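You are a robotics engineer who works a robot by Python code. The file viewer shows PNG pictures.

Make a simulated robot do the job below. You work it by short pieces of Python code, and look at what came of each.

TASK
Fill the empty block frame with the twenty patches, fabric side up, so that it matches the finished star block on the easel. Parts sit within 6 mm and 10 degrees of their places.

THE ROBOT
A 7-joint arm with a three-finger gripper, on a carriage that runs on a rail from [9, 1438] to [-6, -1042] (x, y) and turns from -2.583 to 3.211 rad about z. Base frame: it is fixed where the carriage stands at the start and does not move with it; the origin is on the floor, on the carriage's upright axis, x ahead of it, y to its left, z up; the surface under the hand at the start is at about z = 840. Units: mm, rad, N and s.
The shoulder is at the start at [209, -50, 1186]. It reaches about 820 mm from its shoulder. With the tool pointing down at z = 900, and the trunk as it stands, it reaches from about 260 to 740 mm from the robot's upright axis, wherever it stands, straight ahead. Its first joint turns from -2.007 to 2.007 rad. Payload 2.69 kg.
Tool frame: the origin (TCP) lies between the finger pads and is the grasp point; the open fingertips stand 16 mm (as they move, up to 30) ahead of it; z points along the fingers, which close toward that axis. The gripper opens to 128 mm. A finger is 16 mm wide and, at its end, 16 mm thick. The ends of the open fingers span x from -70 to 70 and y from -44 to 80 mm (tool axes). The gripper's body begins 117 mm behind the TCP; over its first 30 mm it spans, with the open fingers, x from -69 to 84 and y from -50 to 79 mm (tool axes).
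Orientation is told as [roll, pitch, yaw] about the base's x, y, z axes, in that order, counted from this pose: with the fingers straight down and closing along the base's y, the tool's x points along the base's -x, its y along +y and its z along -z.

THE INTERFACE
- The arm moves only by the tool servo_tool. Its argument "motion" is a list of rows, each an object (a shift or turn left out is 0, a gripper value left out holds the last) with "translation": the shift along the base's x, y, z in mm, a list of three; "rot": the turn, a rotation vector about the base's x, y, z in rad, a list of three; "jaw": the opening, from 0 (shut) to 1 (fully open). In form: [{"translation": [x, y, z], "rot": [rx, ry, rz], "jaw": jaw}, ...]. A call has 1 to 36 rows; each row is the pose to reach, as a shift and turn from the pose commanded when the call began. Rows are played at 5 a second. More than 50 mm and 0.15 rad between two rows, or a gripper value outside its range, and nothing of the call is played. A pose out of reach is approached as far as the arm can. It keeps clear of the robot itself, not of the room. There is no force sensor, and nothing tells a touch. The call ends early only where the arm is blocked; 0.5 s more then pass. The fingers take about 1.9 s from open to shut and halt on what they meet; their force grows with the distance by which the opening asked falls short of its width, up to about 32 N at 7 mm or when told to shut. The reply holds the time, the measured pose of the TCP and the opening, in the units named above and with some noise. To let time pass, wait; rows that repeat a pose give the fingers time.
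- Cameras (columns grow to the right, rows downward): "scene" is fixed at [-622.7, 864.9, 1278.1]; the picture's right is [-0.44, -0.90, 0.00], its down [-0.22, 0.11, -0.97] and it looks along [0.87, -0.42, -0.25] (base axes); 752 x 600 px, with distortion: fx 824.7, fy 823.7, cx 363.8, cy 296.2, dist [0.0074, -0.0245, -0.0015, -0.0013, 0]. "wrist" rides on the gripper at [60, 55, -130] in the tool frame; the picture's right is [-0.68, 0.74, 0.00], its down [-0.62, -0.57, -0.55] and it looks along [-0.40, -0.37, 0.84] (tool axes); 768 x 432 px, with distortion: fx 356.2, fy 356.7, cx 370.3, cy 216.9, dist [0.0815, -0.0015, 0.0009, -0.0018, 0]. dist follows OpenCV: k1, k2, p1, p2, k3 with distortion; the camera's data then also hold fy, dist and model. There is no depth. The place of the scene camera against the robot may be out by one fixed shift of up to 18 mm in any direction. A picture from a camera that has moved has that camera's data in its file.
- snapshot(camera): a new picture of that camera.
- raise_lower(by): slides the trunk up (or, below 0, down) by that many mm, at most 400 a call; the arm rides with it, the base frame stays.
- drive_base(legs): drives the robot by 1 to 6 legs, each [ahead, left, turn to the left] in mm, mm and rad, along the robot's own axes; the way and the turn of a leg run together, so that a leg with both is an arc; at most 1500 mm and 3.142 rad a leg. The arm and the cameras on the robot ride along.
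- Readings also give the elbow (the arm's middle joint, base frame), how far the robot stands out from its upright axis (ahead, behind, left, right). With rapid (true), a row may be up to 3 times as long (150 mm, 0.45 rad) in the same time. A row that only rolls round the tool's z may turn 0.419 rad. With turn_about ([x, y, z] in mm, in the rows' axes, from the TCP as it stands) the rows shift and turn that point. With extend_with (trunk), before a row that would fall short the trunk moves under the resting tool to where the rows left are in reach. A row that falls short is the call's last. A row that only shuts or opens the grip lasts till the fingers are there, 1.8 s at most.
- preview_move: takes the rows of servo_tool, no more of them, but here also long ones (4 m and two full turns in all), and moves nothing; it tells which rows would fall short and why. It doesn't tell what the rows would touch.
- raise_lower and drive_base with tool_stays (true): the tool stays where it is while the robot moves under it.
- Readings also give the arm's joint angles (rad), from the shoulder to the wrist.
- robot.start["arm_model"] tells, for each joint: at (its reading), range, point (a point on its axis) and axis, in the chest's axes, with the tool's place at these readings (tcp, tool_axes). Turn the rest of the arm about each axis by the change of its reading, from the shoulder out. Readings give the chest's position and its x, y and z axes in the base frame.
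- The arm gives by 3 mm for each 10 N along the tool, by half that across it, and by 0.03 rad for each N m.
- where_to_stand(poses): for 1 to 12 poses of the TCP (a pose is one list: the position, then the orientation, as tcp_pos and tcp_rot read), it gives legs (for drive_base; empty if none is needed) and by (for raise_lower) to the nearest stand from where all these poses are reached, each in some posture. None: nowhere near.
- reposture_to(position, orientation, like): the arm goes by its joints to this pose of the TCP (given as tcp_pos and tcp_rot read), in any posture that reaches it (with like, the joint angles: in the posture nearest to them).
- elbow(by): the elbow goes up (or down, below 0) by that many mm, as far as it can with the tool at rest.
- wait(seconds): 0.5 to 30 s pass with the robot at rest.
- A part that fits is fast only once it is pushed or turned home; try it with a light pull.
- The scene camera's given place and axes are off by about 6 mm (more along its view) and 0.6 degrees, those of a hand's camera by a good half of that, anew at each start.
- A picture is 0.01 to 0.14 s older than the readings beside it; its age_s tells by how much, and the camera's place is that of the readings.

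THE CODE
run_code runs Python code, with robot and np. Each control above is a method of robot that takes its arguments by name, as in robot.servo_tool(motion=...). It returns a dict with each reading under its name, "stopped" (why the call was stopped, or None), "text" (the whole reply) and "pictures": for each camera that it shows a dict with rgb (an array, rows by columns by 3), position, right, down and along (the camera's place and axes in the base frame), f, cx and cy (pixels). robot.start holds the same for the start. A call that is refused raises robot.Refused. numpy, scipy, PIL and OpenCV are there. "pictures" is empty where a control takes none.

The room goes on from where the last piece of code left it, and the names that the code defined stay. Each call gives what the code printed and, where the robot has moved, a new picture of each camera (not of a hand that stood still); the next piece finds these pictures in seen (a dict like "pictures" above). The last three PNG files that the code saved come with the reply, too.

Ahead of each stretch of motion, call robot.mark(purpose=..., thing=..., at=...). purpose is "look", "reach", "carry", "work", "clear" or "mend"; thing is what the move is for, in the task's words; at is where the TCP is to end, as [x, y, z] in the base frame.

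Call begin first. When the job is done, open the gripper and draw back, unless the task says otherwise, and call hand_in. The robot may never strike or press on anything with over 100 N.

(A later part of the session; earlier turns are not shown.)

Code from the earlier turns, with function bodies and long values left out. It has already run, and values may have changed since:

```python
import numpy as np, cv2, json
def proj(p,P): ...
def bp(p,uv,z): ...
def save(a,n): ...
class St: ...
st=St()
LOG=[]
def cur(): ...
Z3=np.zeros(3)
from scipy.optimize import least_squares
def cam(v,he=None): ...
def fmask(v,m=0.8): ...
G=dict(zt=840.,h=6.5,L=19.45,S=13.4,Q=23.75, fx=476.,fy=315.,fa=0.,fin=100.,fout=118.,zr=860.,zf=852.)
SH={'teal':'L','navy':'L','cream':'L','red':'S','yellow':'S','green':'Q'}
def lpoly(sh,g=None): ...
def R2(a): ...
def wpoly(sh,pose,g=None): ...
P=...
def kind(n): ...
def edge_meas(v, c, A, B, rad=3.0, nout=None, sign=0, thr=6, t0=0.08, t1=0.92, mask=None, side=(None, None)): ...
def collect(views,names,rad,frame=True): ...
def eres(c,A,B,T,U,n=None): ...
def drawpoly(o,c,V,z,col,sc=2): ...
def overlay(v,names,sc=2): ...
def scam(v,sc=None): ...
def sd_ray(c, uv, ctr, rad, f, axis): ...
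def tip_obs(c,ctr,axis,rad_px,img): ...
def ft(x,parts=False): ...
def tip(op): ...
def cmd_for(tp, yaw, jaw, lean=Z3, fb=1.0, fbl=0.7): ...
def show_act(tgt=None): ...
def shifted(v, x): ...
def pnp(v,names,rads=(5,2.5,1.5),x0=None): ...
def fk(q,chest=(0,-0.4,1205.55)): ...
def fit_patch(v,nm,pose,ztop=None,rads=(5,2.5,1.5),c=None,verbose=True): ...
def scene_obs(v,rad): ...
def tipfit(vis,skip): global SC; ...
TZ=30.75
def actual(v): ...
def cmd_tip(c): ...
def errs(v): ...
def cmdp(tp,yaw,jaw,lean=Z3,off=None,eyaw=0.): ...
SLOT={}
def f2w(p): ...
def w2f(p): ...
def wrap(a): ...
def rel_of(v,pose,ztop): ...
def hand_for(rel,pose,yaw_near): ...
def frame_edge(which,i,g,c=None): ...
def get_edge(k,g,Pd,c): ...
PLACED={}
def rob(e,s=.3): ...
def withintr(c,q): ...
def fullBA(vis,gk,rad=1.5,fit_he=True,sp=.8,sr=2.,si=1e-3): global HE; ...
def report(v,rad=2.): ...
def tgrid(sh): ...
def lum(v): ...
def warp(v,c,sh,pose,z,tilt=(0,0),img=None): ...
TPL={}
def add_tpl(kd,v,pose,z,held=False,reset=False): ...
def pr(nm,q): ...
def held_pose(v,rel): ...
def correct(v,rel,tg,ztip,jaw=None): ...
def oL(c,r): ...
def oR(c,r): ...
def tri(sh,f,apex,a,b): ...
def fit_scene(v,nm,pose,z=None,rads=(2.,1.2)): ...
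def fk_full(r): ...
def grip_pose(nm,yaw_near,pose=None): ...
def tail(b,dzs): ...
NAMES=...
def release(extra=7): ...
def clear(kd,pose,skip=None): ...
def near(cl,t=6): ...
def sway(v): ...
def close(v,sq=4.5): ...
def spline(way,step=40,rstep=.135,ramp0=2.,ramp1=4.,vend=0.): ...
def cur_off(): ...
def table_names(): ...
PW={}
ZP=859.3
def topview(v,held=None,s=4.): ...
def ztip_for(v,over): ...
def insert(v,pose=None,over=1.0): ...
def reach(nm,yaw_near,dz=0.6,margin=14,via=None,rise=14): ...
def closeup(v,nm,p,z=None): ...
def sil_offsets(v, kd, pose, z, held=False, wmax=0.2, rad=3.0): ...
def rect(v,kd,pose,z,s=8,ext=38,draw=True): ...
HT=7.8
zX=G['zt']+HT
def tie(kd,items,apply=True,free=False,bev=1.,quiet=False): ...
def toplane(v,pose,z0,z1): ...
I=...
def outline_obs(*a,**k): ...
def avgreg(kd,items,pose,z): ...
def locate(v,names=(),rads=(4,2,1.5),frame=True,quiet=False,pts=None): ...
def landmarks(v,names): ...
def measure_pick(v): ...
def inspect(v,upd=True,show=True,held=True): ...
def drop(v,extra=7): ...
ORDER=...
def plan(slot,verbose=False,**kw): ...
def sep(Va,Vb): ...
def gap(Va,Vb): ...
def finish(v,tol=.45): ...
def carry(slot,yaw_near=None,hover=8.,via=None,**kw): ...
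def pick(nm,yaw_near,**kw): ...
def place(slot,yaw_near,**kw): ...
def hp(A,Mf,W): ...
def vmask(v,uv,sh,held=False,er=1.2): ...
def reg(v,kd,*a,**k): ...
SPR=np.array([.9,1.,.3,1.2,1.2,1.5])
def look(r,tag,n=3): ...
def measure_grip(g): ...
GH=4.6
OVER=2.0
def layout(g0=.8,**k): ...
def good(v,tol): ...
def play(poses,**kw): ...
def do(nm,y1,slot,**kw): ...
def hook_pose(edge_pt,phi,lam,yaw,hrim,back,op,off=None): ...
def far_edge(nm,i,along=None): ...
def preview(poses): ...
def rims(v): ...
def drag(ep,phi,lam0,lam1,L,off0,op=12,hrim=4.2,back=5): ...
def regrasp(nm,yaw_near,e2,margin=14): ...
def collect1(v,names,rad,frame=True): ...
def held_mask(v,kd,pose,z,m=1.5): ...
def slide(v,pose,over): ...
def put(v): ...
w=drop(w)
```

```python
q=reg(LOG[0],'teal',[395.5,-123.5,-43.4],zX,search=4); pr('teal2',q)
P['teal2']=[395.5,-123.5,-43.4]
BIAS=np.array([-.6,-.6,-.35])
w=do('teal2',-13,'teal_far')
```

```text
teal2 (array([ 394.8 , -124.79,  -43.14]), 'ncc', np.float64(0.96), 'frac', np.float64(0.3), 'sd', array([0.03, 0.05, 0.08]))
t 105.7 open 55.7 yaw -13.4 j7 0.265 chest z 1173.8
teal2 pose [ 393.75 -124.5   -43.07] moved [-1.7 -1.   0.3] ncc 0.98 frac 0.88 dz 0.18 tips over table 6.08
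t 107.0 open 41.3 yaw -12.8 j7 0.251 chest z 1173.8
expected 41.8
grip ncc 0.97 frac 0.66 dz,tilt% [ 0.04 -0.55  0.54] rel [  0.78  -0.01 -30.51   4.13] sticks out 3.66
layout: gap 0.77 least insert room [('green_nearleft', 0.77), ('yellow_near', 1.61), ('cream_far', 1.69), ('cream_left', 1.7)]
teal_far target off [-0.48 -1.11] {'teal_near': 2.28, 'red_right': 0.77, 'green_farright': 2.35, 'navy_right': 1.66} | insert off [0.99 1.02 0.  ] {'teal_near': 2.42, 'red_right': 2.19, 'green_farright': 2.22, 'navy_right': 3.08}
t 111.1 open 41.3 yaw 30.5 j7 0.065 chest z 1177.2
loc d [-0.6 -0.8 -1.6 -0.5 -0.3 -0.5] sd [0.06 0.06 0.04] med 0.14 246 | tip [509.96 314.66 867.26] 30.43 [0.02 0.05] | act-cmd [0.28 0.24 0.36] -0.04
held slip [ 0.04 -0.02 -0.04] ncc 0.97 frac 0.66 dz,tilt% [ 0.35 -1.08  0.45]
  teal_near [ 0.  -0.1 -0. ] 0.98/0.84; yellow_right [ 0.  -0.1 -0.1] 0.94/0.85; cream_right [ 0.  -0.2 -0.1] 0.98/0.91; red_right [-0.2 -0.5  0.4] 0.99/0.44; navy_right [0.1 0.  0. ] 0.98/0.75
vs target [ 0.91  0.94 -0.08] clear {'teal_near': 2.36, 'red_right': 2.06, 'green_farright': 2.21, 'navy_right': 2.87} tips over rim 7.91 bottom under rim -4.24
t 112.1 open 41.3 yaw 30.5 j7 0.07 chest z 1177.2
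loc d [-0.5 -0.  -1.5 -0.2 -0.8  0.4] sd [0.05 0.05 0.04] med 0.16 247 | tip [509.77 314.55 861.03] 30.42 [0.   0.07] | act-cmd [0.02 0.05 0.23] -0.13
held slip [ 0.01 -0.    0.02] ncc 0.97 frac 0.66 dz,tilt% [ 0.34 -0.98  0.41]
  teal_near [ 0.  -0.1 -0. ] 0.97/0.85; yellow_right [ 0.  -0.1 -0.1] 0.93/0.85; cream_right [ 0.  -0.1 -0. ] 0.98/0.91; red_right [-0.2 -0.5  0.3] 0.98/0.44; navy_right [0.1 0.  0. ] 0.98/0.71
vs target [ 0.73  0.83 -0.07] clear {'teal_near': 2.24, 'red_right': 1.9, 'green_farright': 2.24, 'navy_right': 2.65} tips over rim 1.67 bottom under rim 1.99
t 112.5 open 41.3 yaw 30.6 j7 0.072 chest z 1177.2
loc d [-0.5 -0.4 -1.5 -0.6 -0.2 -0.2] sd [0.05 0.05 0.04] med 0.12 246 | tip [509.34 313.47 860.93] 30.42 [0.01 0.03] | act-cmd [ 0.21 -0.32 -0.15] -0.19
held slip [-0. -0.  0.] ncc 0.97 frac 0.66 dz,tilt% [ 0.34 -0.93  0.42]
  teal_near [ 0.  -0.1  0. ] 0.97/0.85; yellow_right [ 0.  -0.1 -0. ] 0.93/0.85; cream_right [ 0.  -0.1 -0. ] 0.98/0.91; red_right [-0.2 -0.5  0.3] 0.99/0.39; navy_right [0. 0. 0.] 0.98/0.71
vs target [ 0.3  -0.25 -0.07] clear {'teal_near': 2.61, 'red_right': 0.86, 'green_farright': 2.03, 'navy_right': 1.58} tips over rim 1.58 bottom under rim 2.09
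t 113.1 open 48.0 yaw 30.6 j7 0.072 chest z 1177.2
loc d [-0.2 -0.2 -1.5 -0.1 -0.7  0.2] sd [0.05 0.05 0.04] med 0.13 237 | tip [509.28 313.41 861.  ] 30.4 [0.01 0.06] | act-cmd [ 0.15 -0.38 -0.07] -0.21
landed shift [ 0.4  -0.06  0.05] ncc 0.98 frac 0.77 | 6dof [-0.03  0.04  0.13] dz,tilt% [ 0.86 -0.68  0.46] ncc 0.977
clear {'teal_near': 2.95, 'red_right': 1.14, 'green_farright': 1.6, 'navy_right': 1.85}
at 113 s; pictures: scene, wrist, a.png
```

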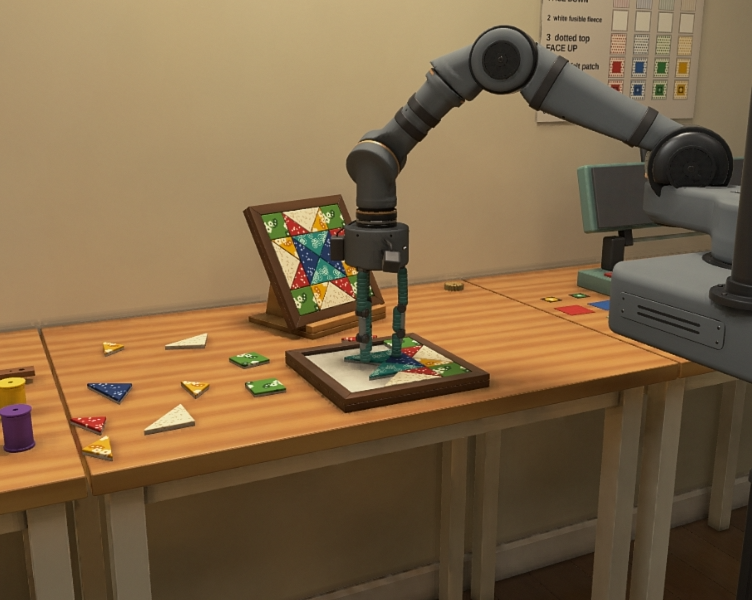

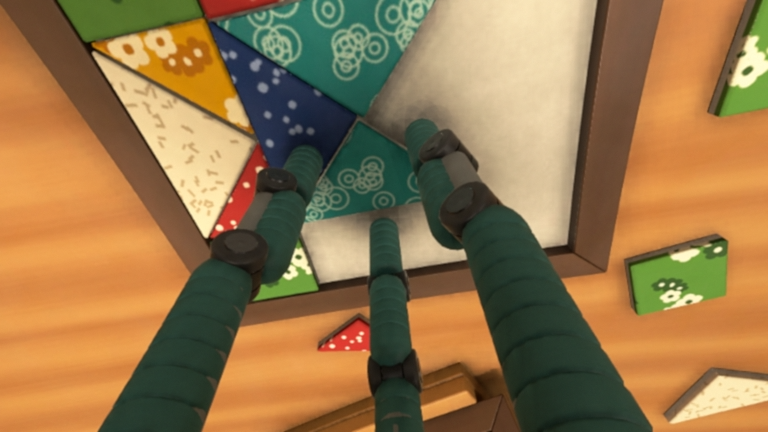

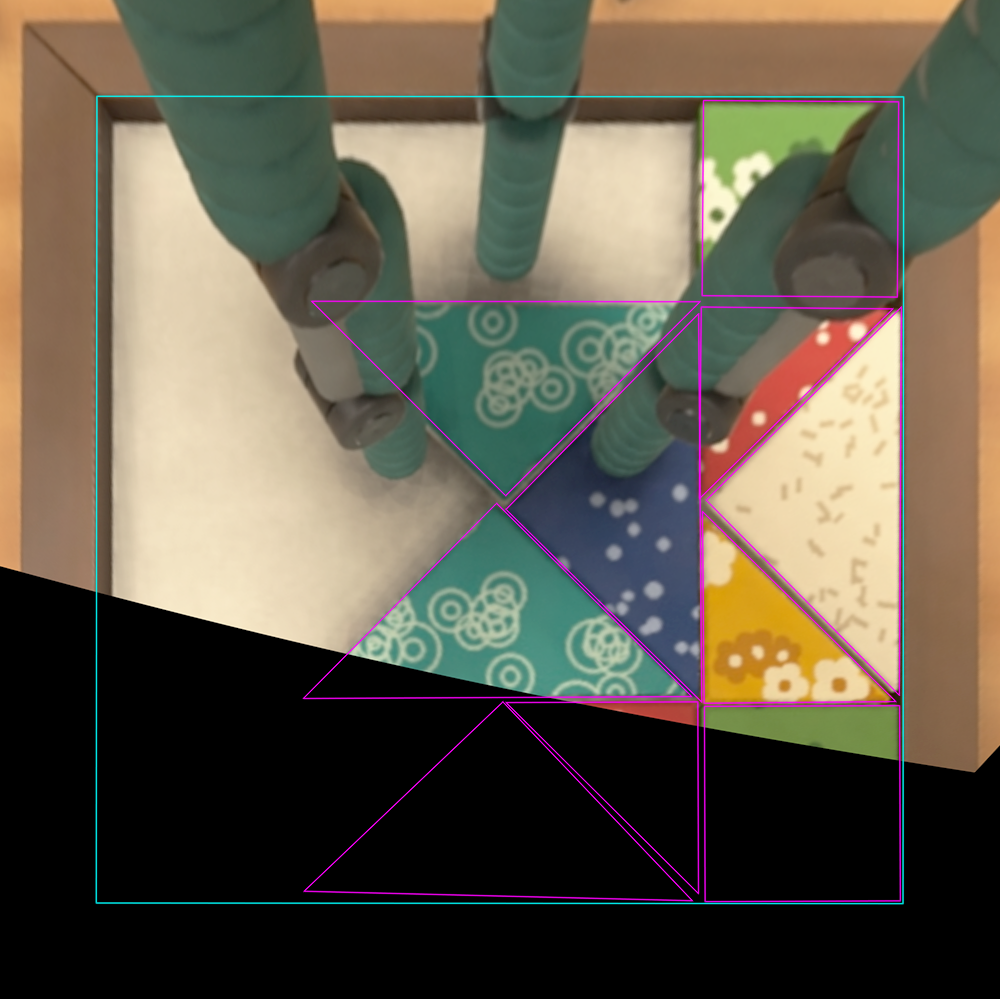

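```python
def placed_before(i):
    t=[x['tag'] for x in LOG[:i+1]]; return [n for n in PLACED if ('rel_'+n) in t or (n=='teal1' and i>9)]
def frameBA(vis,skip=()):
    global ZP,PLACED
    data=[]; allP=dict(PLACED)
    for i in vis:
        v=LOG[i]; nms=placed_before(i); PLACED={n:allP[n] for n in nms}
        try: ob=collect1(v,[],1.5)
        finally: PLACED=allP
        c=cam(shifted(v,v['dx'])); pts=[]
        for n in nms:
            if (i,n) in skip: continue
            q=reg(v,kind(n),P[n],ZP,held=(v['tag']=='rel_'+n))
            if q is None or q['frac']<.4 or q['ncc']<.9: continue
            L=lpoly(SH[kind(n)])*.5; pts.append((n,L,proj(c,np.c_[L@R2(q['pose'][2]).T+q['pose'][:2],np.full(len(L),ZP)]),1.6*q['frac']))
        data.append((v,ob,pts))
    names=list(PLACED); gk_=['fin','fout','zf','b2']; n0=len(gk_)+1; n1=n0+3*len(names)
    x0=np.r_[ZP,[G[k] for k in gk_],np.ravel([P[n] for n in names]),np.ravel([d[0]['dx'] for d in data])]
    def f(x):
        g=dict(G); g.update(zip(gk_,x[1:n0])); Pd={n:x[n0+3*k:n0+3*k+3] for k,n in enumerate(names)}; out=[]
        for (v,ob,pts),d in zip(data,x[n1:].reshape(-1,6)):
            c=cam(shifted(v,d)); out+=[rob(eres(c,*get_edge(k,g,P,c),T,U)) for _,k,T,U in ob]
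            out+=[rob((proj(c,np.c_[L@R2(Pd[n][2]).T+Pd[n][:2],np.full(len(L),x[0])])-U).ravel(),.5)*w for n,L,U,w in pts]
            out.append((d-v.get('prior',np.zeros(6)))/(SPR*[2,2,4,1,1,1]))
        return np.concatenate(out+[(x[:n1]-x0[:n1])*np.r_[.5,3,30,3,3,np.full(n1-n0,.3)]])
    so=least_squares(f,x0,max_nfev=8); x=so.x
    print('cost',(f(x0)**2).sum().round(1),(so.fun**2).sum().round(1),'ZP',x[0].round(2),dict(zip(gk_,x[1:n0].round(2))))
    ZP=float(x[0]); G.update({k:float(a) for k,a in zip(gk_,x[1:n0])})
    for k,n in enumerate(names):
        d=x[n0+3*k:n0+3*k+3]-P[n]; P[n]=list(x[n0+3*k:n0+3*k+3]); PW[n]=1.5; print(PLACED[n],'change',d.round(2),'off',np.round(np.array(w2f(P[n]))-SLOT[PLACED[n]]+0,2)%360 if False else np.round([*(np.array(w2f(P[n]))-SLOT[PLACED[n]])[:2],wrap(w2f(P[n])[2]-SLOT[PLACED[n]][2])],2))
    for (v,_,_),d in zip(data,x[n1:].reshape(-1,6)): v['dx']=d.copy()
tags=[x['tag'] for x in LOG]
vis=[i for i,t in enumerate(tags) if t.startswith('rel_') or (t.startswith('hover_') and i>10)]
ip=tags.index('hover_navy1')
frameBA(vis,skip=[(i,'red2') for i in vis if i<=ip])
D={}
for i in vis:
    for n in placed_before(i):
        q=reg(LOG[i],kind(n),P[n],ZP,held=(tags[i]=='rel_'+n),dof=4)
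        if q is not None and q['frac']>.6 and q['ncc']>.9: D.setdefault(kind(n),[]).append(q['x'][3])
print({k:(np.median(x).round(2),np.std(x).round(2),len(x)) for k,x in D.items()})
for n in PLACED: print(PLACED[n],near(clear(kind(n),P[n],n),2.5))
```

```text
cost 292.7 225.7 ZP 859.59 {'fin': np.float64(100.87), 'fout': np.float64(119.72), 'zf': np.float64(851.55), 'b2': np.float64(2.19)}
teal_near change [-0.01 -0.1  -0.  ] off [-0.    0.58  0.34]
green_nearright change [ 0.05 -0.    0.03] off [-0.8  -0.67  0.29]
red_near change [ 0.07 -0.09  0.02] off [ 0.18 -0.26  0.29]
cream_near change [ 0.14 -0.09  0.02] off [ 0.52 -0.21 -1.34]
yellow_right change [ 0.02  0.07 -0.01] off [-1.23 -0.27  0.55]
cream_right change [-0.08  0.09 -0.01] off [-0.22 -0.63 -0.27]
red_right change [-0.29 -0.32  0.3 ] off [-1.53  0.13 -0.21]
green_farright change [-0.29 -0.01 -0.02] off [ 0.07 -0.06 -0.37]
navy_right change [-0.01  0.02 -0.  ] off [-2.12 -0.63  0.5 ]
teal_far change [-0.11  0.01  0.01] off [ 0.11 -1.41 -0.02]
{'teal': (np.float64(0.24), np.float64(0.16), 9), 'green': (np.float64(0.09), np.float64(0.15), 10), 'red': (np.float64(0.22), np.float64(0.16), 7), 'cream': (np.float64(0.09), np.float64(0.1), 10), 'yellow': (np.float64(-0.52), np.float64(0.27), 10), 'navy': (np.float64(0.42), np.float64(0.11), 3)}
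teal_near {'red_near': 1.2, 'cream_near': 0.94, 'navy_right': 0.49}
green_nearright {'wnear': 0.55, 'wright': 0.67, 'red_near': 1.56, 'yellow_right': 0.76, 'cream_right': 2.42, 'navy_right': 1.25}
red_near {'teal_near': 1.2, 'green_nearright': 1.56, 'cream_near': 0.38, 'yellow_right': 1.42, 'navy_right': 0.51}
cream_near {'wnear': 0.87, 'teal_near': 0.94, 'red_near': 0.38}
yellow_right {'wright': 1.93, 'green_nearright': 0.76, 'red_near': 1.42, 'cream_right': 1.63, 'navy_right': 0.51}
cream_right {'wright': 0.62, 'green_nearright': 2.42, 'yellow_right': 1.63, 'red_right': 0.84, 'green_farright': 2.47, 'navy_right': 1.47}
red_right {'wright': 2.41, 'cream_right': 0.84, 'navy_right': 0.34, 'teal_far': 1.51}
green_farright {'wfar': 1.24, 'wright': 1.26, 'cream_right': 2.47, 'teal_far': 1.44}
navy_right {'teal_near': 0.49, 'green_nearright': 1.25, 'red_near': 0.51, 'yellow_right': 0.51, 'cream_right': 1.47, 'red_right': 0.34, 'teal_far': 1.79}
teal_far {'red_right': 1.51, 'green_farright': 1.44, 'navy_right': 1.79}
at 113 s; pictures: none, as the robot has not moved
```

```python
TB=dict(teal=.2,green=.1,red=.2,cream=.1,yellow=-.5,navy=.4)
c=scam(LOG[0]); print('spool bases',bp(c,[[20,450],[14,415],[33,381]],G['zt']).round(0))
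save(cv2.resize(LOG[0]['scene'][340:480,0:140],None,fx=4,fy=4,interpolation=cv2.INTER_CUBIC),'a.png')
for n,zz in (('cream3',0),('yellow2',0)):
    for i in range(3): print(n,i,np.round(far_edge(n,i)[0],1),round(far_edge(n,i)[1],1))
vv=LOG[-1]
for n in ('green3','green4','cream3','red1'):
    q=reg(vv,kind(n),P[n],zX,search=4); pr(n,q)
    if q is not None and q['ncc']>.9 and q['frac']>.5: P[n]=q['pose']
ORDER[:]=['yellow_near','green_nearleft','yellow_far','cream_far','red_far','navy_left','red_left','cream_left','yellow_left','green_farleft']
X=layout(verbose=True)
```

```text
spool bases [[427. 850. 838.]
 [552. 849. 838.]
 [686. 814. 838.]]
cream3 0 [780.1 553.3] 25.2
cream3 1 [743.9 554.1] 160.2
cream3 2 [757.7 524.8] -109.8
yellow2 0 [793.3 692.2] 84.2
yellow2 1 [779.8 670.9] -140.8
yellow2 2 [802.3 668.6] -50.8
green3 (array([631.  , 486.31, -76.99]), 'ncc', np.float64(0.98), 'frac', np.float64(0.98), 'sd', array([0.02, 0.02, 0.07]))
green4 (array([498.92, 504.17, 179.58]), 'ncc', np.float64(0.99), 'frac', np.float64(0.14), 'sd', array([0.13, 0.04, 0.35]))
cream3 (array([762.78, 544.66,  26.16]), 'ncc', np.float64(0.89), 'frac', np.float64(0.78), 'sd', array([0.05, 0.04, 0.13]))
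red1 (array([647.3 , 274.68, -11.52]), 'ncc', np.float64(0.95), 'frac', np.float64(0.53), 'sd', array([0.1 , 0.06, 0.42]))
   yellow_near [ 0.15  1.14 -0.71  3.2   1.62]
   green_nearleft [0.   0.7  0.   0.7  0.77]
   yellow_far [-0.03 -0.03  0.62  0.61  1.71]
   cream_far [ 0.61 -0.51  0.07  0.15  1.41]
   red_far [ 0.28 -1.07  0.63  0.22  1.7 ]
   navy_left [ 1.13 -1.    1.13  0.99  2.17]
   red_left [-0.06 -0.53  1.12  0.07  2.19]
   cream_left [-0.29  0.5   0.97 -0.49  1.96]
   yellow_left [-1.07 -0.02  0.53 -0.04  2.16]
   green_farleft [-0.18 -0.18 -0.4  -0.4   1.87]
layout: gap 0.77 least insert room [('green_nearleft', 0.77), ('cream_far', 1.41), ('yellow_near', 1.62), ('red_far', 1.7)]
at 113 s; pictures: a.png
```

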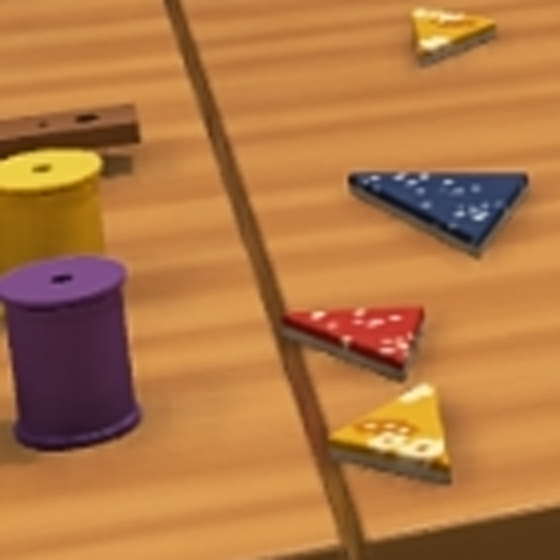

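```python
st.nm='yellow4'; c,yaw,w_=grip_pose('yellow4',55); j=(w_+15)/128; a=cur()
DY=450.; b=cmdp(np.r_[c-[2.7,DY],892],yaw,j)
robot.mark(purpose='reach',thing=NAMES['yellow'],at=[float(c[0]),float(c[1]),874.])
rows=spline([a,(a[0]+[0,0,14],a[1],Z3,a[3]),(np.r_[a[0][:2]-[35,0],b[0][2]],a[1]+5,Z3,j),b],ramp1=3.)
rows=[(p,y,l,(a[3] if i<2 else j)) for i,(p,y,l,_) in enumerate(rows)]
r0=play(rows); print(r0['tcp_pos'],r0['robot x, y, heading'],r0['chest position'])
r=robot.drive_base(legs=[[0,DY,0]]); print(r['text'])
```

```text
t 114.9 open 43.5 yaw 55.0 j7 -0.017 chest z 1177.2
[376.4, 311.7, 923.4] [2.1, 0.9, 0.0] [0.4, -0.1, 1177.2]
t: 118.0
tcp_pos: [378.4, 762.7, 921.9]
tcp_rot: [-0.001, -0.003, 0.96]
opening: 43.5
joint angles: [0.171, -1.293, 0.7, 1.829, -0.183, 0.709, -0.021]
elbow: [309.6, 615.6, 1373.7]
trunk travel left (down, up): [-793.0, 197.0]
robot x, y, heading: [1.8, 451.4, 0.004]
stands out: [447.0, 218.0, 1198.0, 1704.0]
chest position: [1.4, 450.5, 1176.3]
chest axes: [[1.0, 0.0016, 0.0003], [-0.0016, 1.0, -0.0001], [-0.0003, 0.0001, 1.0]]
at 118 s; pictures: scene, wrist
```

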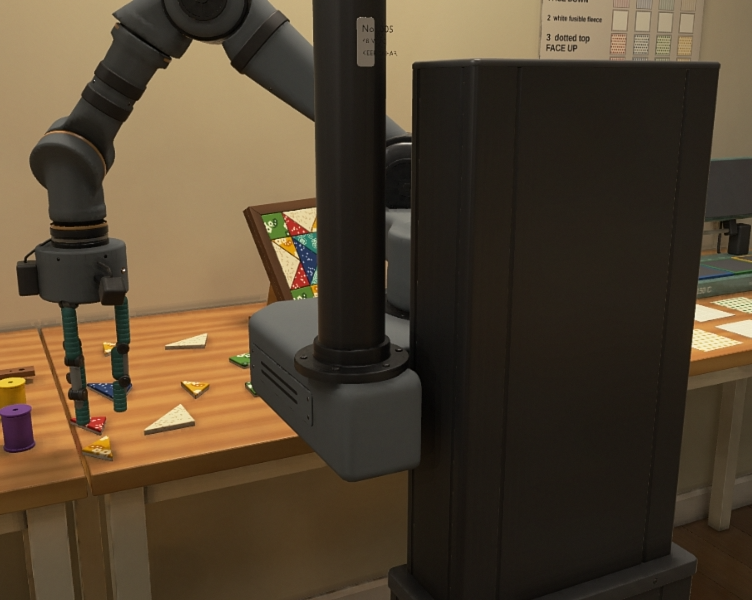

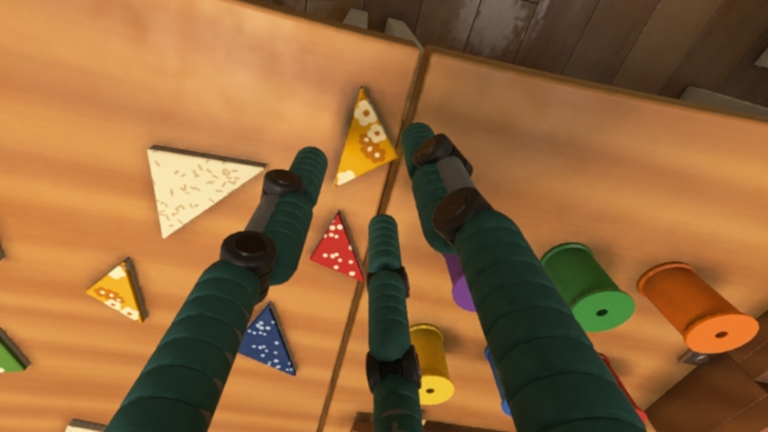

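```python
A=np.array(r['chest axes']).T; st.pos=A@(st.pos-np.array(r0['chest position']))+np.array(r['chest position']); st.yaw+=np.degrees(np.arctan2(A[1,0],A[0,0])); st.last=r
print(st.pos,st.yaw)
BIAS=np.array([-.5,-.6,-.6])
v=look(r,'hover_left'); print(errs(v))
for n in ('yellow4','red4','cream4','yellow3','navy2'):
    q=reg(v,kind(n),P[n],zX,search=5,asr=5)
    if q is None: print(n,None); continue
    q4=reg(v,kind(n),q['pose'],zX,dof=4); print(n,np.round(q['pose'],1),'moved',(np.array(q['pose'])-P[n]).round(1),round(q['ncc'],2),round(q['frac'],2),'dz',(q4['x'][3]-TB[kind(n)]).round(2),q4['sd'][3].round(2))
    if q['ncc']>.88: P[n]=q['pose']
```

```text
[376.84911485 763.69229076 921.48150021] 55.127653222424264
(array([ 1.63892748, -1.27079097,  0.8843571 ]), np.float64(-0.027501255045592643), array([ 0.00187158, -0.00109205, -0.00000102]))
yellow4 [382.4 761.8 -94.9] moved [ 3.6 -0.9  0. ] 0.95 0.85 dz -0.38 0.93
red4 [469.3 755.5 117.8] moved [ 3.2 -1.  -0.1] 0.97 0.94 dz -0.44 0.48
cream4 [431.5 653.9  47.1] moved [ 3.  -0.8 -0.1] 0.98 0.91 dz 0.05 0.13
yellow3 [542.  597.   95.3] moved [ 4.5 -0.7  0.9] 0.96 0.85 dz -0.27 0.87
navy2 [586.1 708.9 109.8] moved [0.7 0.8 0.8] 0.96 0.53 dz -1.11 0.5
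at 118 s; pictures: none, as the robot has not moved
```

```python
def measure_pick(v):
    nm=st.nm; kd=kind(nm); q=reg(v,kd,P[nm],zX,held=True,search=4,asr=5); q4=reg(v,kd,q['pose'],zX,held=True,dof=4); dz=q4['x'][3]-TB[kd]
    sdz=np.sqrt(np.linalg.inv(v['H'])[2,2]); sdz=sdz if sdz<.2 else .7; k=sdz**2/(sdz**2+q4['sd'][3]**2+.2**2); ok=q['ncc']>.88; st.zfix=0.
    if ok: st.zfix=-k*dz; v['dx'][2]+=st.zfix; q=reg(v,kd,q['pose'],zX,held=True)
    print(nm,'pose',np.round(q['pose'],2),'moved',(np.array(q['pose'])-P[nm]).round(1),'ncc',round(q['ncc'],2),'frac',round(q['frac'],2),'dz',round(dz,2),q4['sd'][3].round(2),'tips over table',round(actual(v)[0][2]+TZ-tip(v['open'])-G['zt'],2))
    if ok: P[nm]=q['pose']
    return ok
def measure_grip(g):
    nm=st.nm; kd=kind(nm); g['prior'][2]+=st.zfix; g['dx']=g['prior'].copy(); locate(g,quiet=True)
    q=reg(g,kd,P[nm],zX,held=True,search=2); q4=reg(g,kd,q['pose'],zX,held=True,dof=4); q6=reg(g,kd,q['pose'],zX,held=True,dof=6)
    z=zX+.1+.5*float(np.clip(q4['x'][3]-TB[kd],-1,1)); q=reg(g,kd,q['pose'],z,held=True)
    st.rel=rel_of(g,q['pose'],z); print('grip ncc',round(q['ncc'],2),'frac',round(q['frac'],2),'dz,tilt%',q6['x'][3:].round(2),'rel',np.round(st.rel,2),'sticks out',round(HT-st.rel[3]-(tip(g['open'])-TZ),2))
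    return q['ncc']>.88 and np.abs(q6['x'][4:]).max()<3
c,yaw,w_=grip_pose('yellow4',55); e=errs(v); b=cmdp(np.r_[c,G['zt']+GH+.6-(TZ-tip(w_))],yaw,st.jaw,off=e[0]-[0,0,.3],eyaw=e[1]); a=cur()
r=play(spline([a,(b[0]+[0,0,20],)+b[1:],b],step=22,ramp0=1.5,ramp1=3.)); v=look(r,'at_yellow4'); locate(v,quiet=True)
if measure_pick(v):
    g=close(v)
    if measure_grip(g):
        v=carry('yellow_near',15,hover=9.5); inspect(v)
```

```text
t 119.5 open 43.5 yaw 55.1 j7 0.007 chest z 1176.3
yellow4 pose [382.45 762.06 -94.96] moved [ 0.1  0.3 -0. ] ncc 0.94 frac 0.85 dz -0.43 0.69 tips over table 4.96
t 120.3 open 29.1 yaw 55.0 j7 0.005 chest z 1176.3
expected 29.4
grip ncc 0.94 frac 0.73 dz,tilt% [ 0.5  -1.04 -0.17] rel [  -0.4    -0.34 -150.55    2.92] sticks out 5.07
layout: gap 0.77 least insert room [('green_nearleft', 0.77), ('cream_far', 1.41), ('yellow_near', 1.62), ('red_far', 1.7)]
yellow_near target off [0.15 1.14] {'wnear': 2.48, 'teal_near': 0.77, 'cream_near': 0.77} | insert off [-0.85  2.07  0.  ] {'wnear': 1.62, 'teal_near': 1.62, 'cream_near': 1.62}
t 124.0 open 29.1 yaw 15.5 j7 -0.204 chest z 1172.9
loc d [-0.6 -0.8 -0.5 -0.3 -1.4  0.7] sd [0.07 0.06 0.1 ] med 0.08 182 | tip [417.42 352.67 868.77] 15.76 [-0.18 -0.26] | act-cmd [ 1.88 -1.29  0.55] 0.27
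held slip [-0.   -0.01 -0.02] ncc 0.94 frac 0.73 dz,tilt% [-1.23  1.19 -1.27]
  green_nearright [ 0.  -0.1 -0. ] 0.98/0.98; red_near [ 0.  -0.2  0. ] 0.99/0.52; cream_near [-0.  -0.1  0.1] 0.92/0.54; red_right [-0.  -0.   0.1] 0.96/0.93; green_farright [-0.1 -0.1  0. ] 0.94/0.94; navy_right [ 0.  -0.1  0.1] 0.99/0.55
vs target [0.63 0.46 0.25] clear {'wnear': 3.05, 'teal_near': 0.19, 'red_near': 4.87, 'cream_near': 1.41} tips over rim 9.6 bottom under rim -4.54
at 124 s; pictures: scene, wrist, a.png
```

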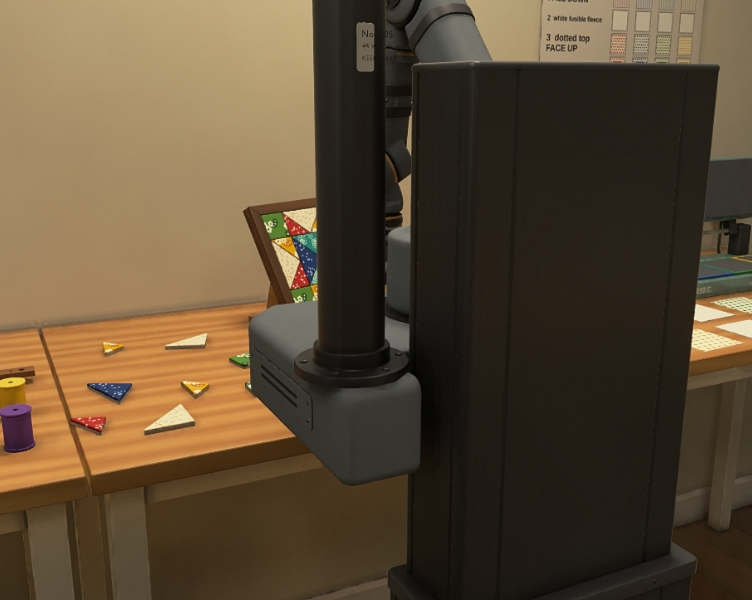

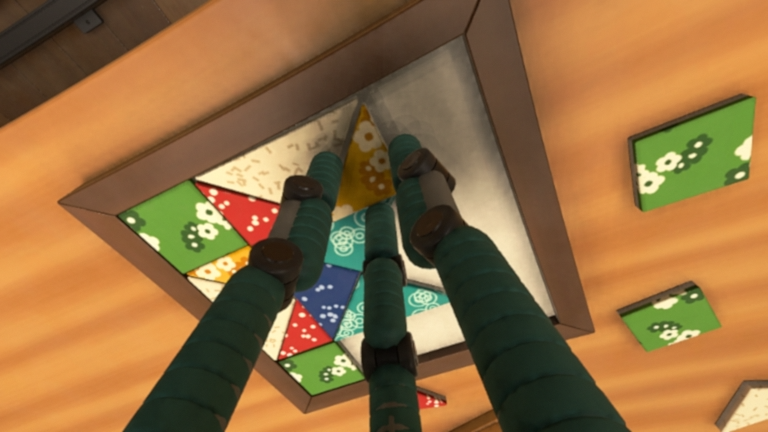

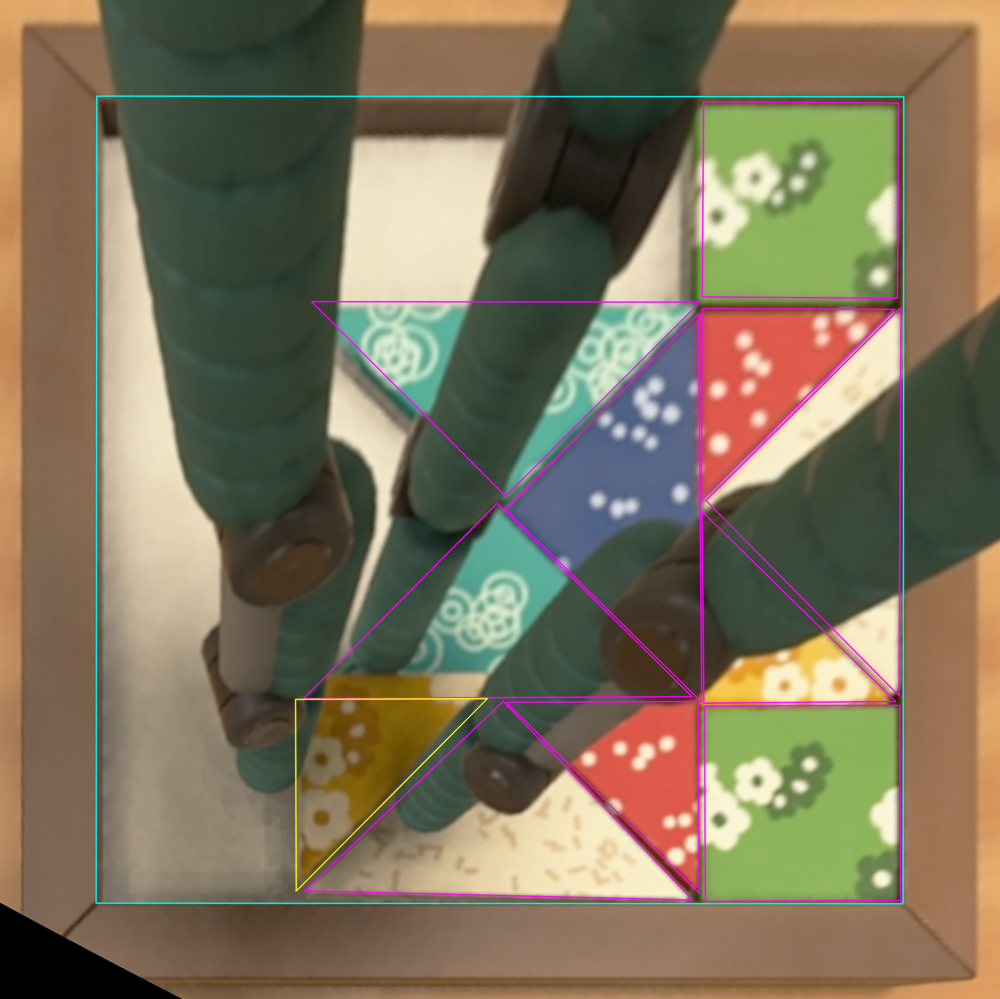

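```python
OFF=np.array([1.4,-.9,.5]); BIAS=np.array([-.9,-1.1,-.9])
tags=[x['tag'] for x in LOG]; i1=tags.index('rel_red2'); i2=tags.index('rel_navy1'); iy=tags.index('at_yellow1'); iy4=tags.index('at_yellow4'); ih=tags.index('hover_left')
oldy=TPL['yellow']; add_tpl('yellow',LOG[i1],P['yellow1'],ZP,reset=True); add_tpl('yellow',LOG[i2],reg(LOG[i2],'yellow',P['yellow1'],ZP)['pose'],ZP)
for i in (i1,i2,tags.index('rel_green2'),tags.index('rel_teal2')): pr(tags[i],reg(LOG[i],'yellow',P['yellow1'],ZP,dof=4))
tie('yellow',I['yellow']+[(LOG[iy],[458.75,8.9,153.9],zX,True),(LOG[iy4],P['yellow4'],zX,True),(LOG[ih],P['yellow4'],zX,True),(LOG[ih],P['yellow3'],zX,True)],bev=1.2,apply=False)
pr('pick',reg(LOG[iy4],'yellow',P['yellow4'],zX,held=True,dof=4)); hp_=held_pose(v,st.rel); pr('held',reg(v,'yellow',*hp_,held=True,dof=4)); print(hp_)
```

```text
rel_red2 (array([444.32, 250.33, -44.5 ,   0.  ]), 'ncc', np.float64(1.0), 'frac', np.float64(0.9), 'sd', array([0., 0., 0., 0.]))
rel_navy1 (array([444.18, 250.07, -44.49,  -0.23]), 'ncc', np.float64(0.98), 'frac', np.float64(0.92), 'sd', array([0.14, 0.29, 0.14, 0.4 ]))
rel_green2 (array([444.29, 250.25, -44.54,  -0.04]), 'ncc', np.float64(0.98), 'frac', np.float64(0.92), 'sd', array([0.23, 0.16, 0.11, 0.33]))
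rel_teal2 (array([444.31, 250.27, -44.48,   0.01]), 'ncc', np.float64(1.0), 'frac', np.float64(0.92), 'sd', array([0.01, 0.07, 0.05, 0.13]))
yellow dx,dy,da,dsize,bevel,h [-0.01  0.02  0.02 -0.06  1.21  7.8 ] med 0.21
    [('at_cream2', 0, 1, -1.07, -0.06), ('at_cream2', 1, 0, 0.89, -0.44), ('at_cream2', 2, 0, 0.93, 0.05), ('grip_crea', 0, 1, -1.08, -0.02), ('grip_crea', 1, 0, 0.9, -0.37), ('grip_crea', 2, 0, 0.93, -0.02), ('at_red3', 1, 1, -0.38, 0.14), ('at_red3', 2, 0, 0.88, -0.05), ('grip_red3', 1, 1, -0.38, 0.17), ('grip_red3', 2, 0, 0.87, 0.0), ('at_yellow', 1, 0, 0.54, 0.13), ('at_yellow', 1, 0, 0.54, -0.16), ('hover_lef', 1, 0, 0.43, -0.31), ('hover_lef', 0, 1, -0.76, 1.38), ('hover_lef', 2, 0, 1.44, 0.0)]
pick (array([382.61, 762.09, -94.93,  -0.46]), 'ncc', np.float64(0.99), 'frac', np.float64(0.92), 'sd', array([0.12, 0.03, 0.1 , 0.25]))
held (array([ 417.05,  352.23, -134.89,    0.02]), 'ncc', np.float64(0.98), 'frac', np.float64(0.8), 'sd', array([0.17, 0.09, 0.16, 0.4 ]))
([np.float64(417.123368468214), np.float64(352.2213376000073), np.float64(-134.80018970598456)], np.float64(871.6863396124926))
at 124 s; pictures: none, as the robot has not moved
```

```python
TB['yellow']=0.
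inspect(v,show=False)
st.tg=np.array(f2w(np.array(SLOT['yellow_near'])+[.2,-.9,0]))
v=insert(v,over=OVER); inspect(v,show=False)
if v['ok']:
    v=slide(v,np.array(st.tg)+[0,-.3,0],over=OVER); inspect(v,upd=False)
```

```text
loc d [-0.6 -0.8 -0.5 -0.2 -1.4  0.7] sd [0.07 0.06 0.1 ] med 0.08 182 | tip [417.41 352.66 868.78] 15.76 [-0.18 -0.26] | act-cmd [ 1.88 -1.3   0.57] 0.27
held slip [-0.06 -0.   -0.09] ncc 0.98 frac 0.8 dz,tilt% [ 0.06 -0.88 -1.28]
  green_nearright [ 0.  -0.1 -0. ] 0.98/0.98; red_near [ 0.  -0.2  0. ] 0.99/0.52; cream_near [-0.  -0.1  0. ] 0.92/0.54; red_right [-0. -0.  0.] 0.96/0.93; green_farright [-0.1 -0.1  0. ] 0.94/0.94; navy_right [ 0.  -0.1  0.1] 0.99/0.55
vs target [0.57 0.45 0.16] clear {'wnear': 3.0, 'teal_near': 0.24, 'red_near': 4.83, 'cream_near': 1.42} tips over rim 9.62 bottom under rim -4.55
t 125.0 open 29.1 yaw 15.3 j7 -0.176 chest z 1172.9
loc d [-0.3  0.2 -0.2 -0.3 -1.4  0.2] sd [0.07 0.06 0.1 ] med 0.07 192 | tip [415.46 354.78 861.27] 15.25 [-0.17 -0.3 ] | act-cmd [ 1.35 -0.79  0.67] -0.09
held slip [ 0.   -0.    0.03] ncc 0.98 frac 0.8 dz,tilt% [-0.08 -0.51 -0.92]
  teal_near [-0.1 -0.1 -0. ] 0.98/0.33; green_nearright [ 0.  -0.1 -0. ] 0.98/0.97; red_near [ 0.  -0.1  0.1] 0.99/0.47; cream_near [-0.  -0.1  0. ] 0.93/0.46; red_right [-0. -0.  0.] 0.96/0.95; green_farright [-0.1 -0.1 -0.1] 0.94/0.96; navy_right [ 0.  -0.1  0. ] 0.99/0.63
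vs target [-1.44  4.61 -0.32] clear {'wnear': 1.17, 'teal_near': 2.1, 'cream_near': 1.8} tips over rim 2.11 bottom under rim 2.96
t 125.8 open 29.1 yaw 15.6 j7 -0.206 chest z 1172.9
loc d [ 0.2 -0.4 -0.1 -0.1 -1.8  1.7] sd [0.07 0.06 0.09] med 0.06 184 | tip [416.83 350.29 861.19] 15.78 [-0.16 -0.27] | act-cmd [ 1.5  -1.11  0.68] 0.17
held slip [0.01 0.   0.03] ncc 0.98 frac 0.8 dz,tilt% [-0.02 -0.58 -1.07]
  green_nearright [ 0.  -0.  -0.1] 0.98/0.97; red_near [-0.  -0.1  0. ] 0.99/0.46; cream_near [-0.1 -0.4  0.5] 0.93/0.47; red_right [-0.  -0.  -0.1] 0.96/0.95; green_farright [-0.  -0.1  0.1] 0.94/0.94; navy_right [ 0.  -0.1 -0. ] 0.99/0.62
vs target [-0.05  0.12  0.24] clear {'wnear': 2.42, 'teal_near': 0.83, 'red_near': 2.44, 'cream_near': -0.7} tips over rim 2.02 bottom under rim 3.04
at 126 s; pictures: scene, wrist, a.png
```

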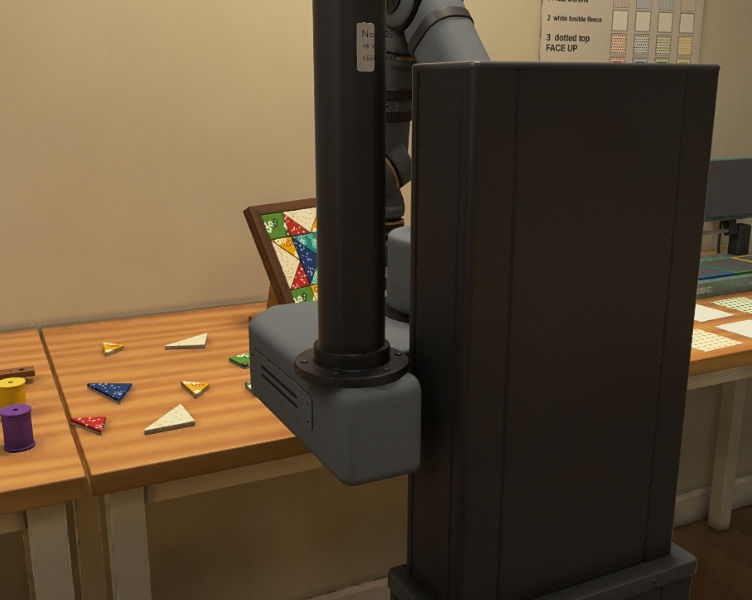

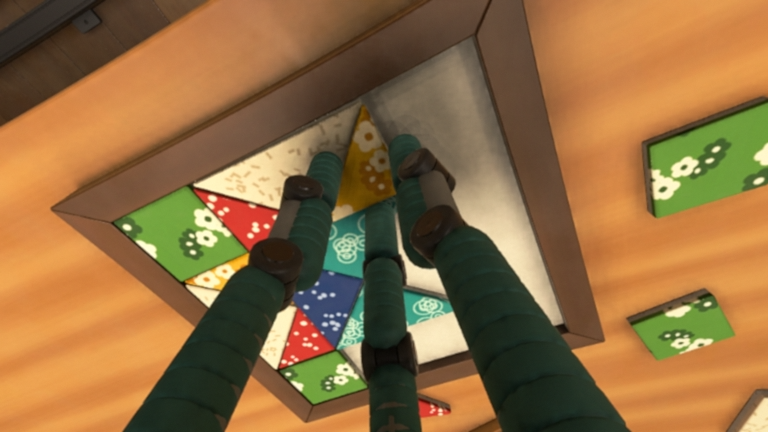

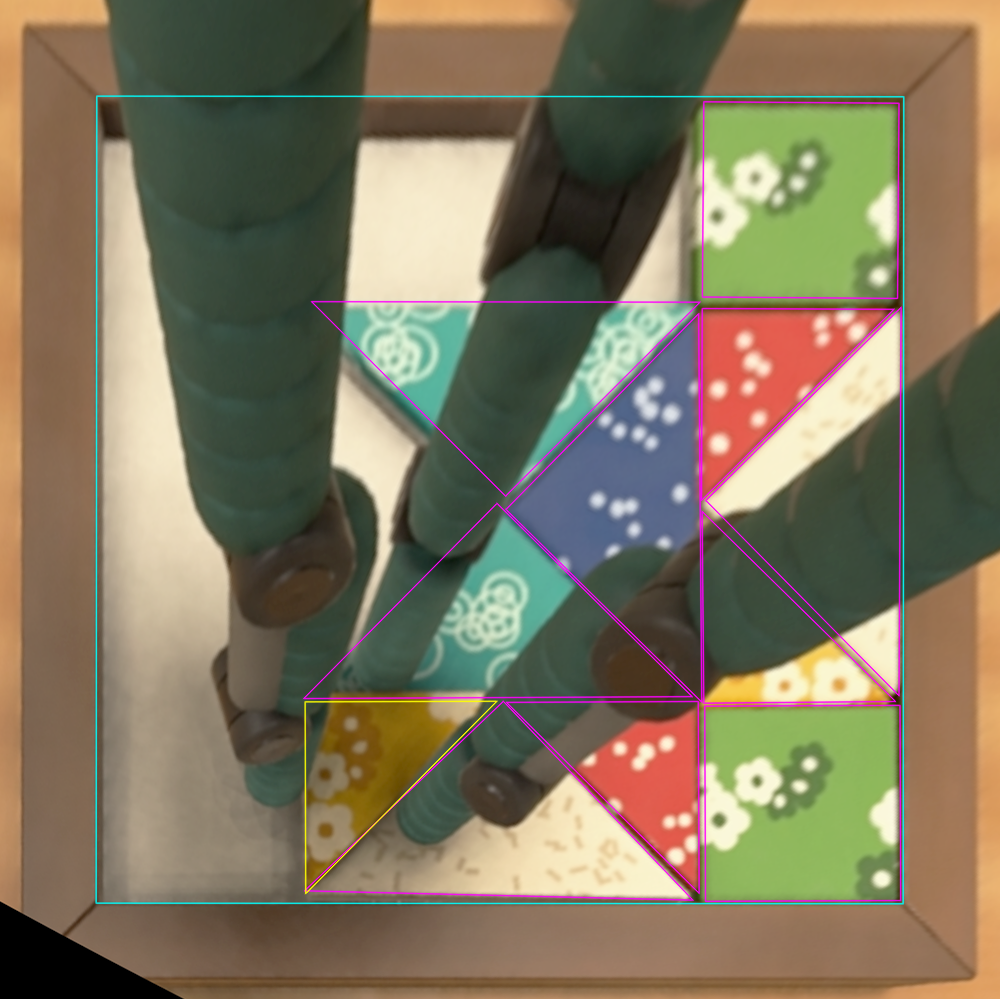

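```python
PW['cream2']=0.01
w=drop(v); PW['cream2']=0.01; inspect(w,held=False,show=False); X=layout()
P['green4']=reg(LOG[-2],'green',P['green4'],zX,search=3)['pose']; print(np.round(P['green4'],1))
g=pick('green4',-45) if w['ok'] else None
if g is not None:
    v=carry('green_nearleft',135,hover=7.5); inspect(v)
```

```text
t 126.4 open 36.3 yaw 15.6 j7 -0.206 chest z 1172.9
loc d [-0.  -0.6  0.2 -0.4 -1.8  1.3] sd [0.07 0.06 0.09] med 0.05 194 | tip [416.88 350.   861.11] 15.74 [-0.18 -0.27] | act-cmd [ 1.55 -1.4   0.6 ] 0.13
landed shift [ 0.13 -0.01  0.07] ncc 0.98 frac 0.91 | 6dof [ 0.33 -0.12  0.03] dz,tilt% [-0.49 -0.22 -0.56] ncc 0.984
clear {'wnear': 2.53, 'teal_near': 0.71, 'red_near': 2.47, 'cream_near': -0.66}
loc d [-0.  -0.6  0.2 -0.4 -1.8  1.3] sd [0.07 0.06 0.09] med 0.05 194 | tip [416.88 350.   861.11] 15.74 [-0.18 -0.27] | act-cmd [ 1.55 -1.4   0.6 ] 0.13
  teal_near [-0.1 -0.   0.1] 0.97/0.46; green_nearright [ 0. -0. -0.] 0.98/0.92; red_near [-0.  -0.1  0.1] 0.99/0.31; cream_near [-0.1 -0.4  0.6] 0.92/0.39; red_right [-0. -0. -0.] 0.96/0.95; green_farright [-0.  -0.   0.1] 0.94/0.94; navy_right [-0. -0.  0.] 0.99/0.73
layout: gap 0.8 least insert room [('cream_far', 1.41), ('green_nearleft', 1.62), ('red_far', 1.7), ('yellow_far', 1.71)]
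[498.4 504.1 179.4]
t 129.6 open 72.3 yaw -45.6 j7 1.138 chest z 1173.8
green4 pose [499.33 504.06 179.32] moved [ 0.9 -0.  -0.1] ncc 0.99 frac 0.98 dz -0.54 0.11 tips over table 6.86
t 130.5 open 58.2 yaw -45.7 j7 1.136 chest z 1173.8
expected 59.1
grip ncc 0.99 frac 0.97 dz,tilt% [-0.4   0.13 -0.4 ] rel [  -0.48   -4.67 -135.16    4.01] sticks out 4.33
layout: gap 0.8 least insert room [('cream_far', 1.41), ('green_nearleft', 1.62), ('red_far', 1.7), ('yellow_far', 1.71)]
green_nearleft target off [ 0.01 -0.07] {'wnear': 1.48, 'wleft': 1.54, 'teal_near': 1.76, 'cream_near': 2.26, 'yellow_near': 1.85} | insert off [ 0.14 -0.08  0.  ] {'wnear': 1.62, 'wleft': 1.62, 'teal_near': 1.62, 'cream_near': 2.18, 'yellow_near': 1.77}
t 137.8 open 58.2 yaw 135.1 j7 -2.194 chest z 1173.8
loc d [-0.2  0.5  0.3  0.3  0.2  1. ] sd [0.09 0.08 0.14] med 0.13 136 | tip [403.59 388.32 865.87] 135.1 [0.26 0.24] | act-cmd [2.45 0.27 0.06] -0.01
held slip [-0.07  0.01  0.08] ncc 0.99 frac 0.97 dz,tilt% [-0.26 -0.08  0.29]
  teal_near [-0.1  0.1 -0. ] 0.97/0.44; cream_near [-0.1  0.  -0. ] 0.98/0.44; teal_far [-0.1  0.2  0. ] 0.99/0.32; yellow_near [ 0.   0.1 -0.1] 0.97/0.92
vs target [1.12 1.1  0.07] clear {'wnear': 2.57, 'wleft': 0.41, 'teal_near': 2.65, 'cream_near': 3.31, 'yellow_near': 2.96} tips over rim 7.06 bottom under rim -2.74
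at 138 s; pictures: scene, wrist, a.png
```

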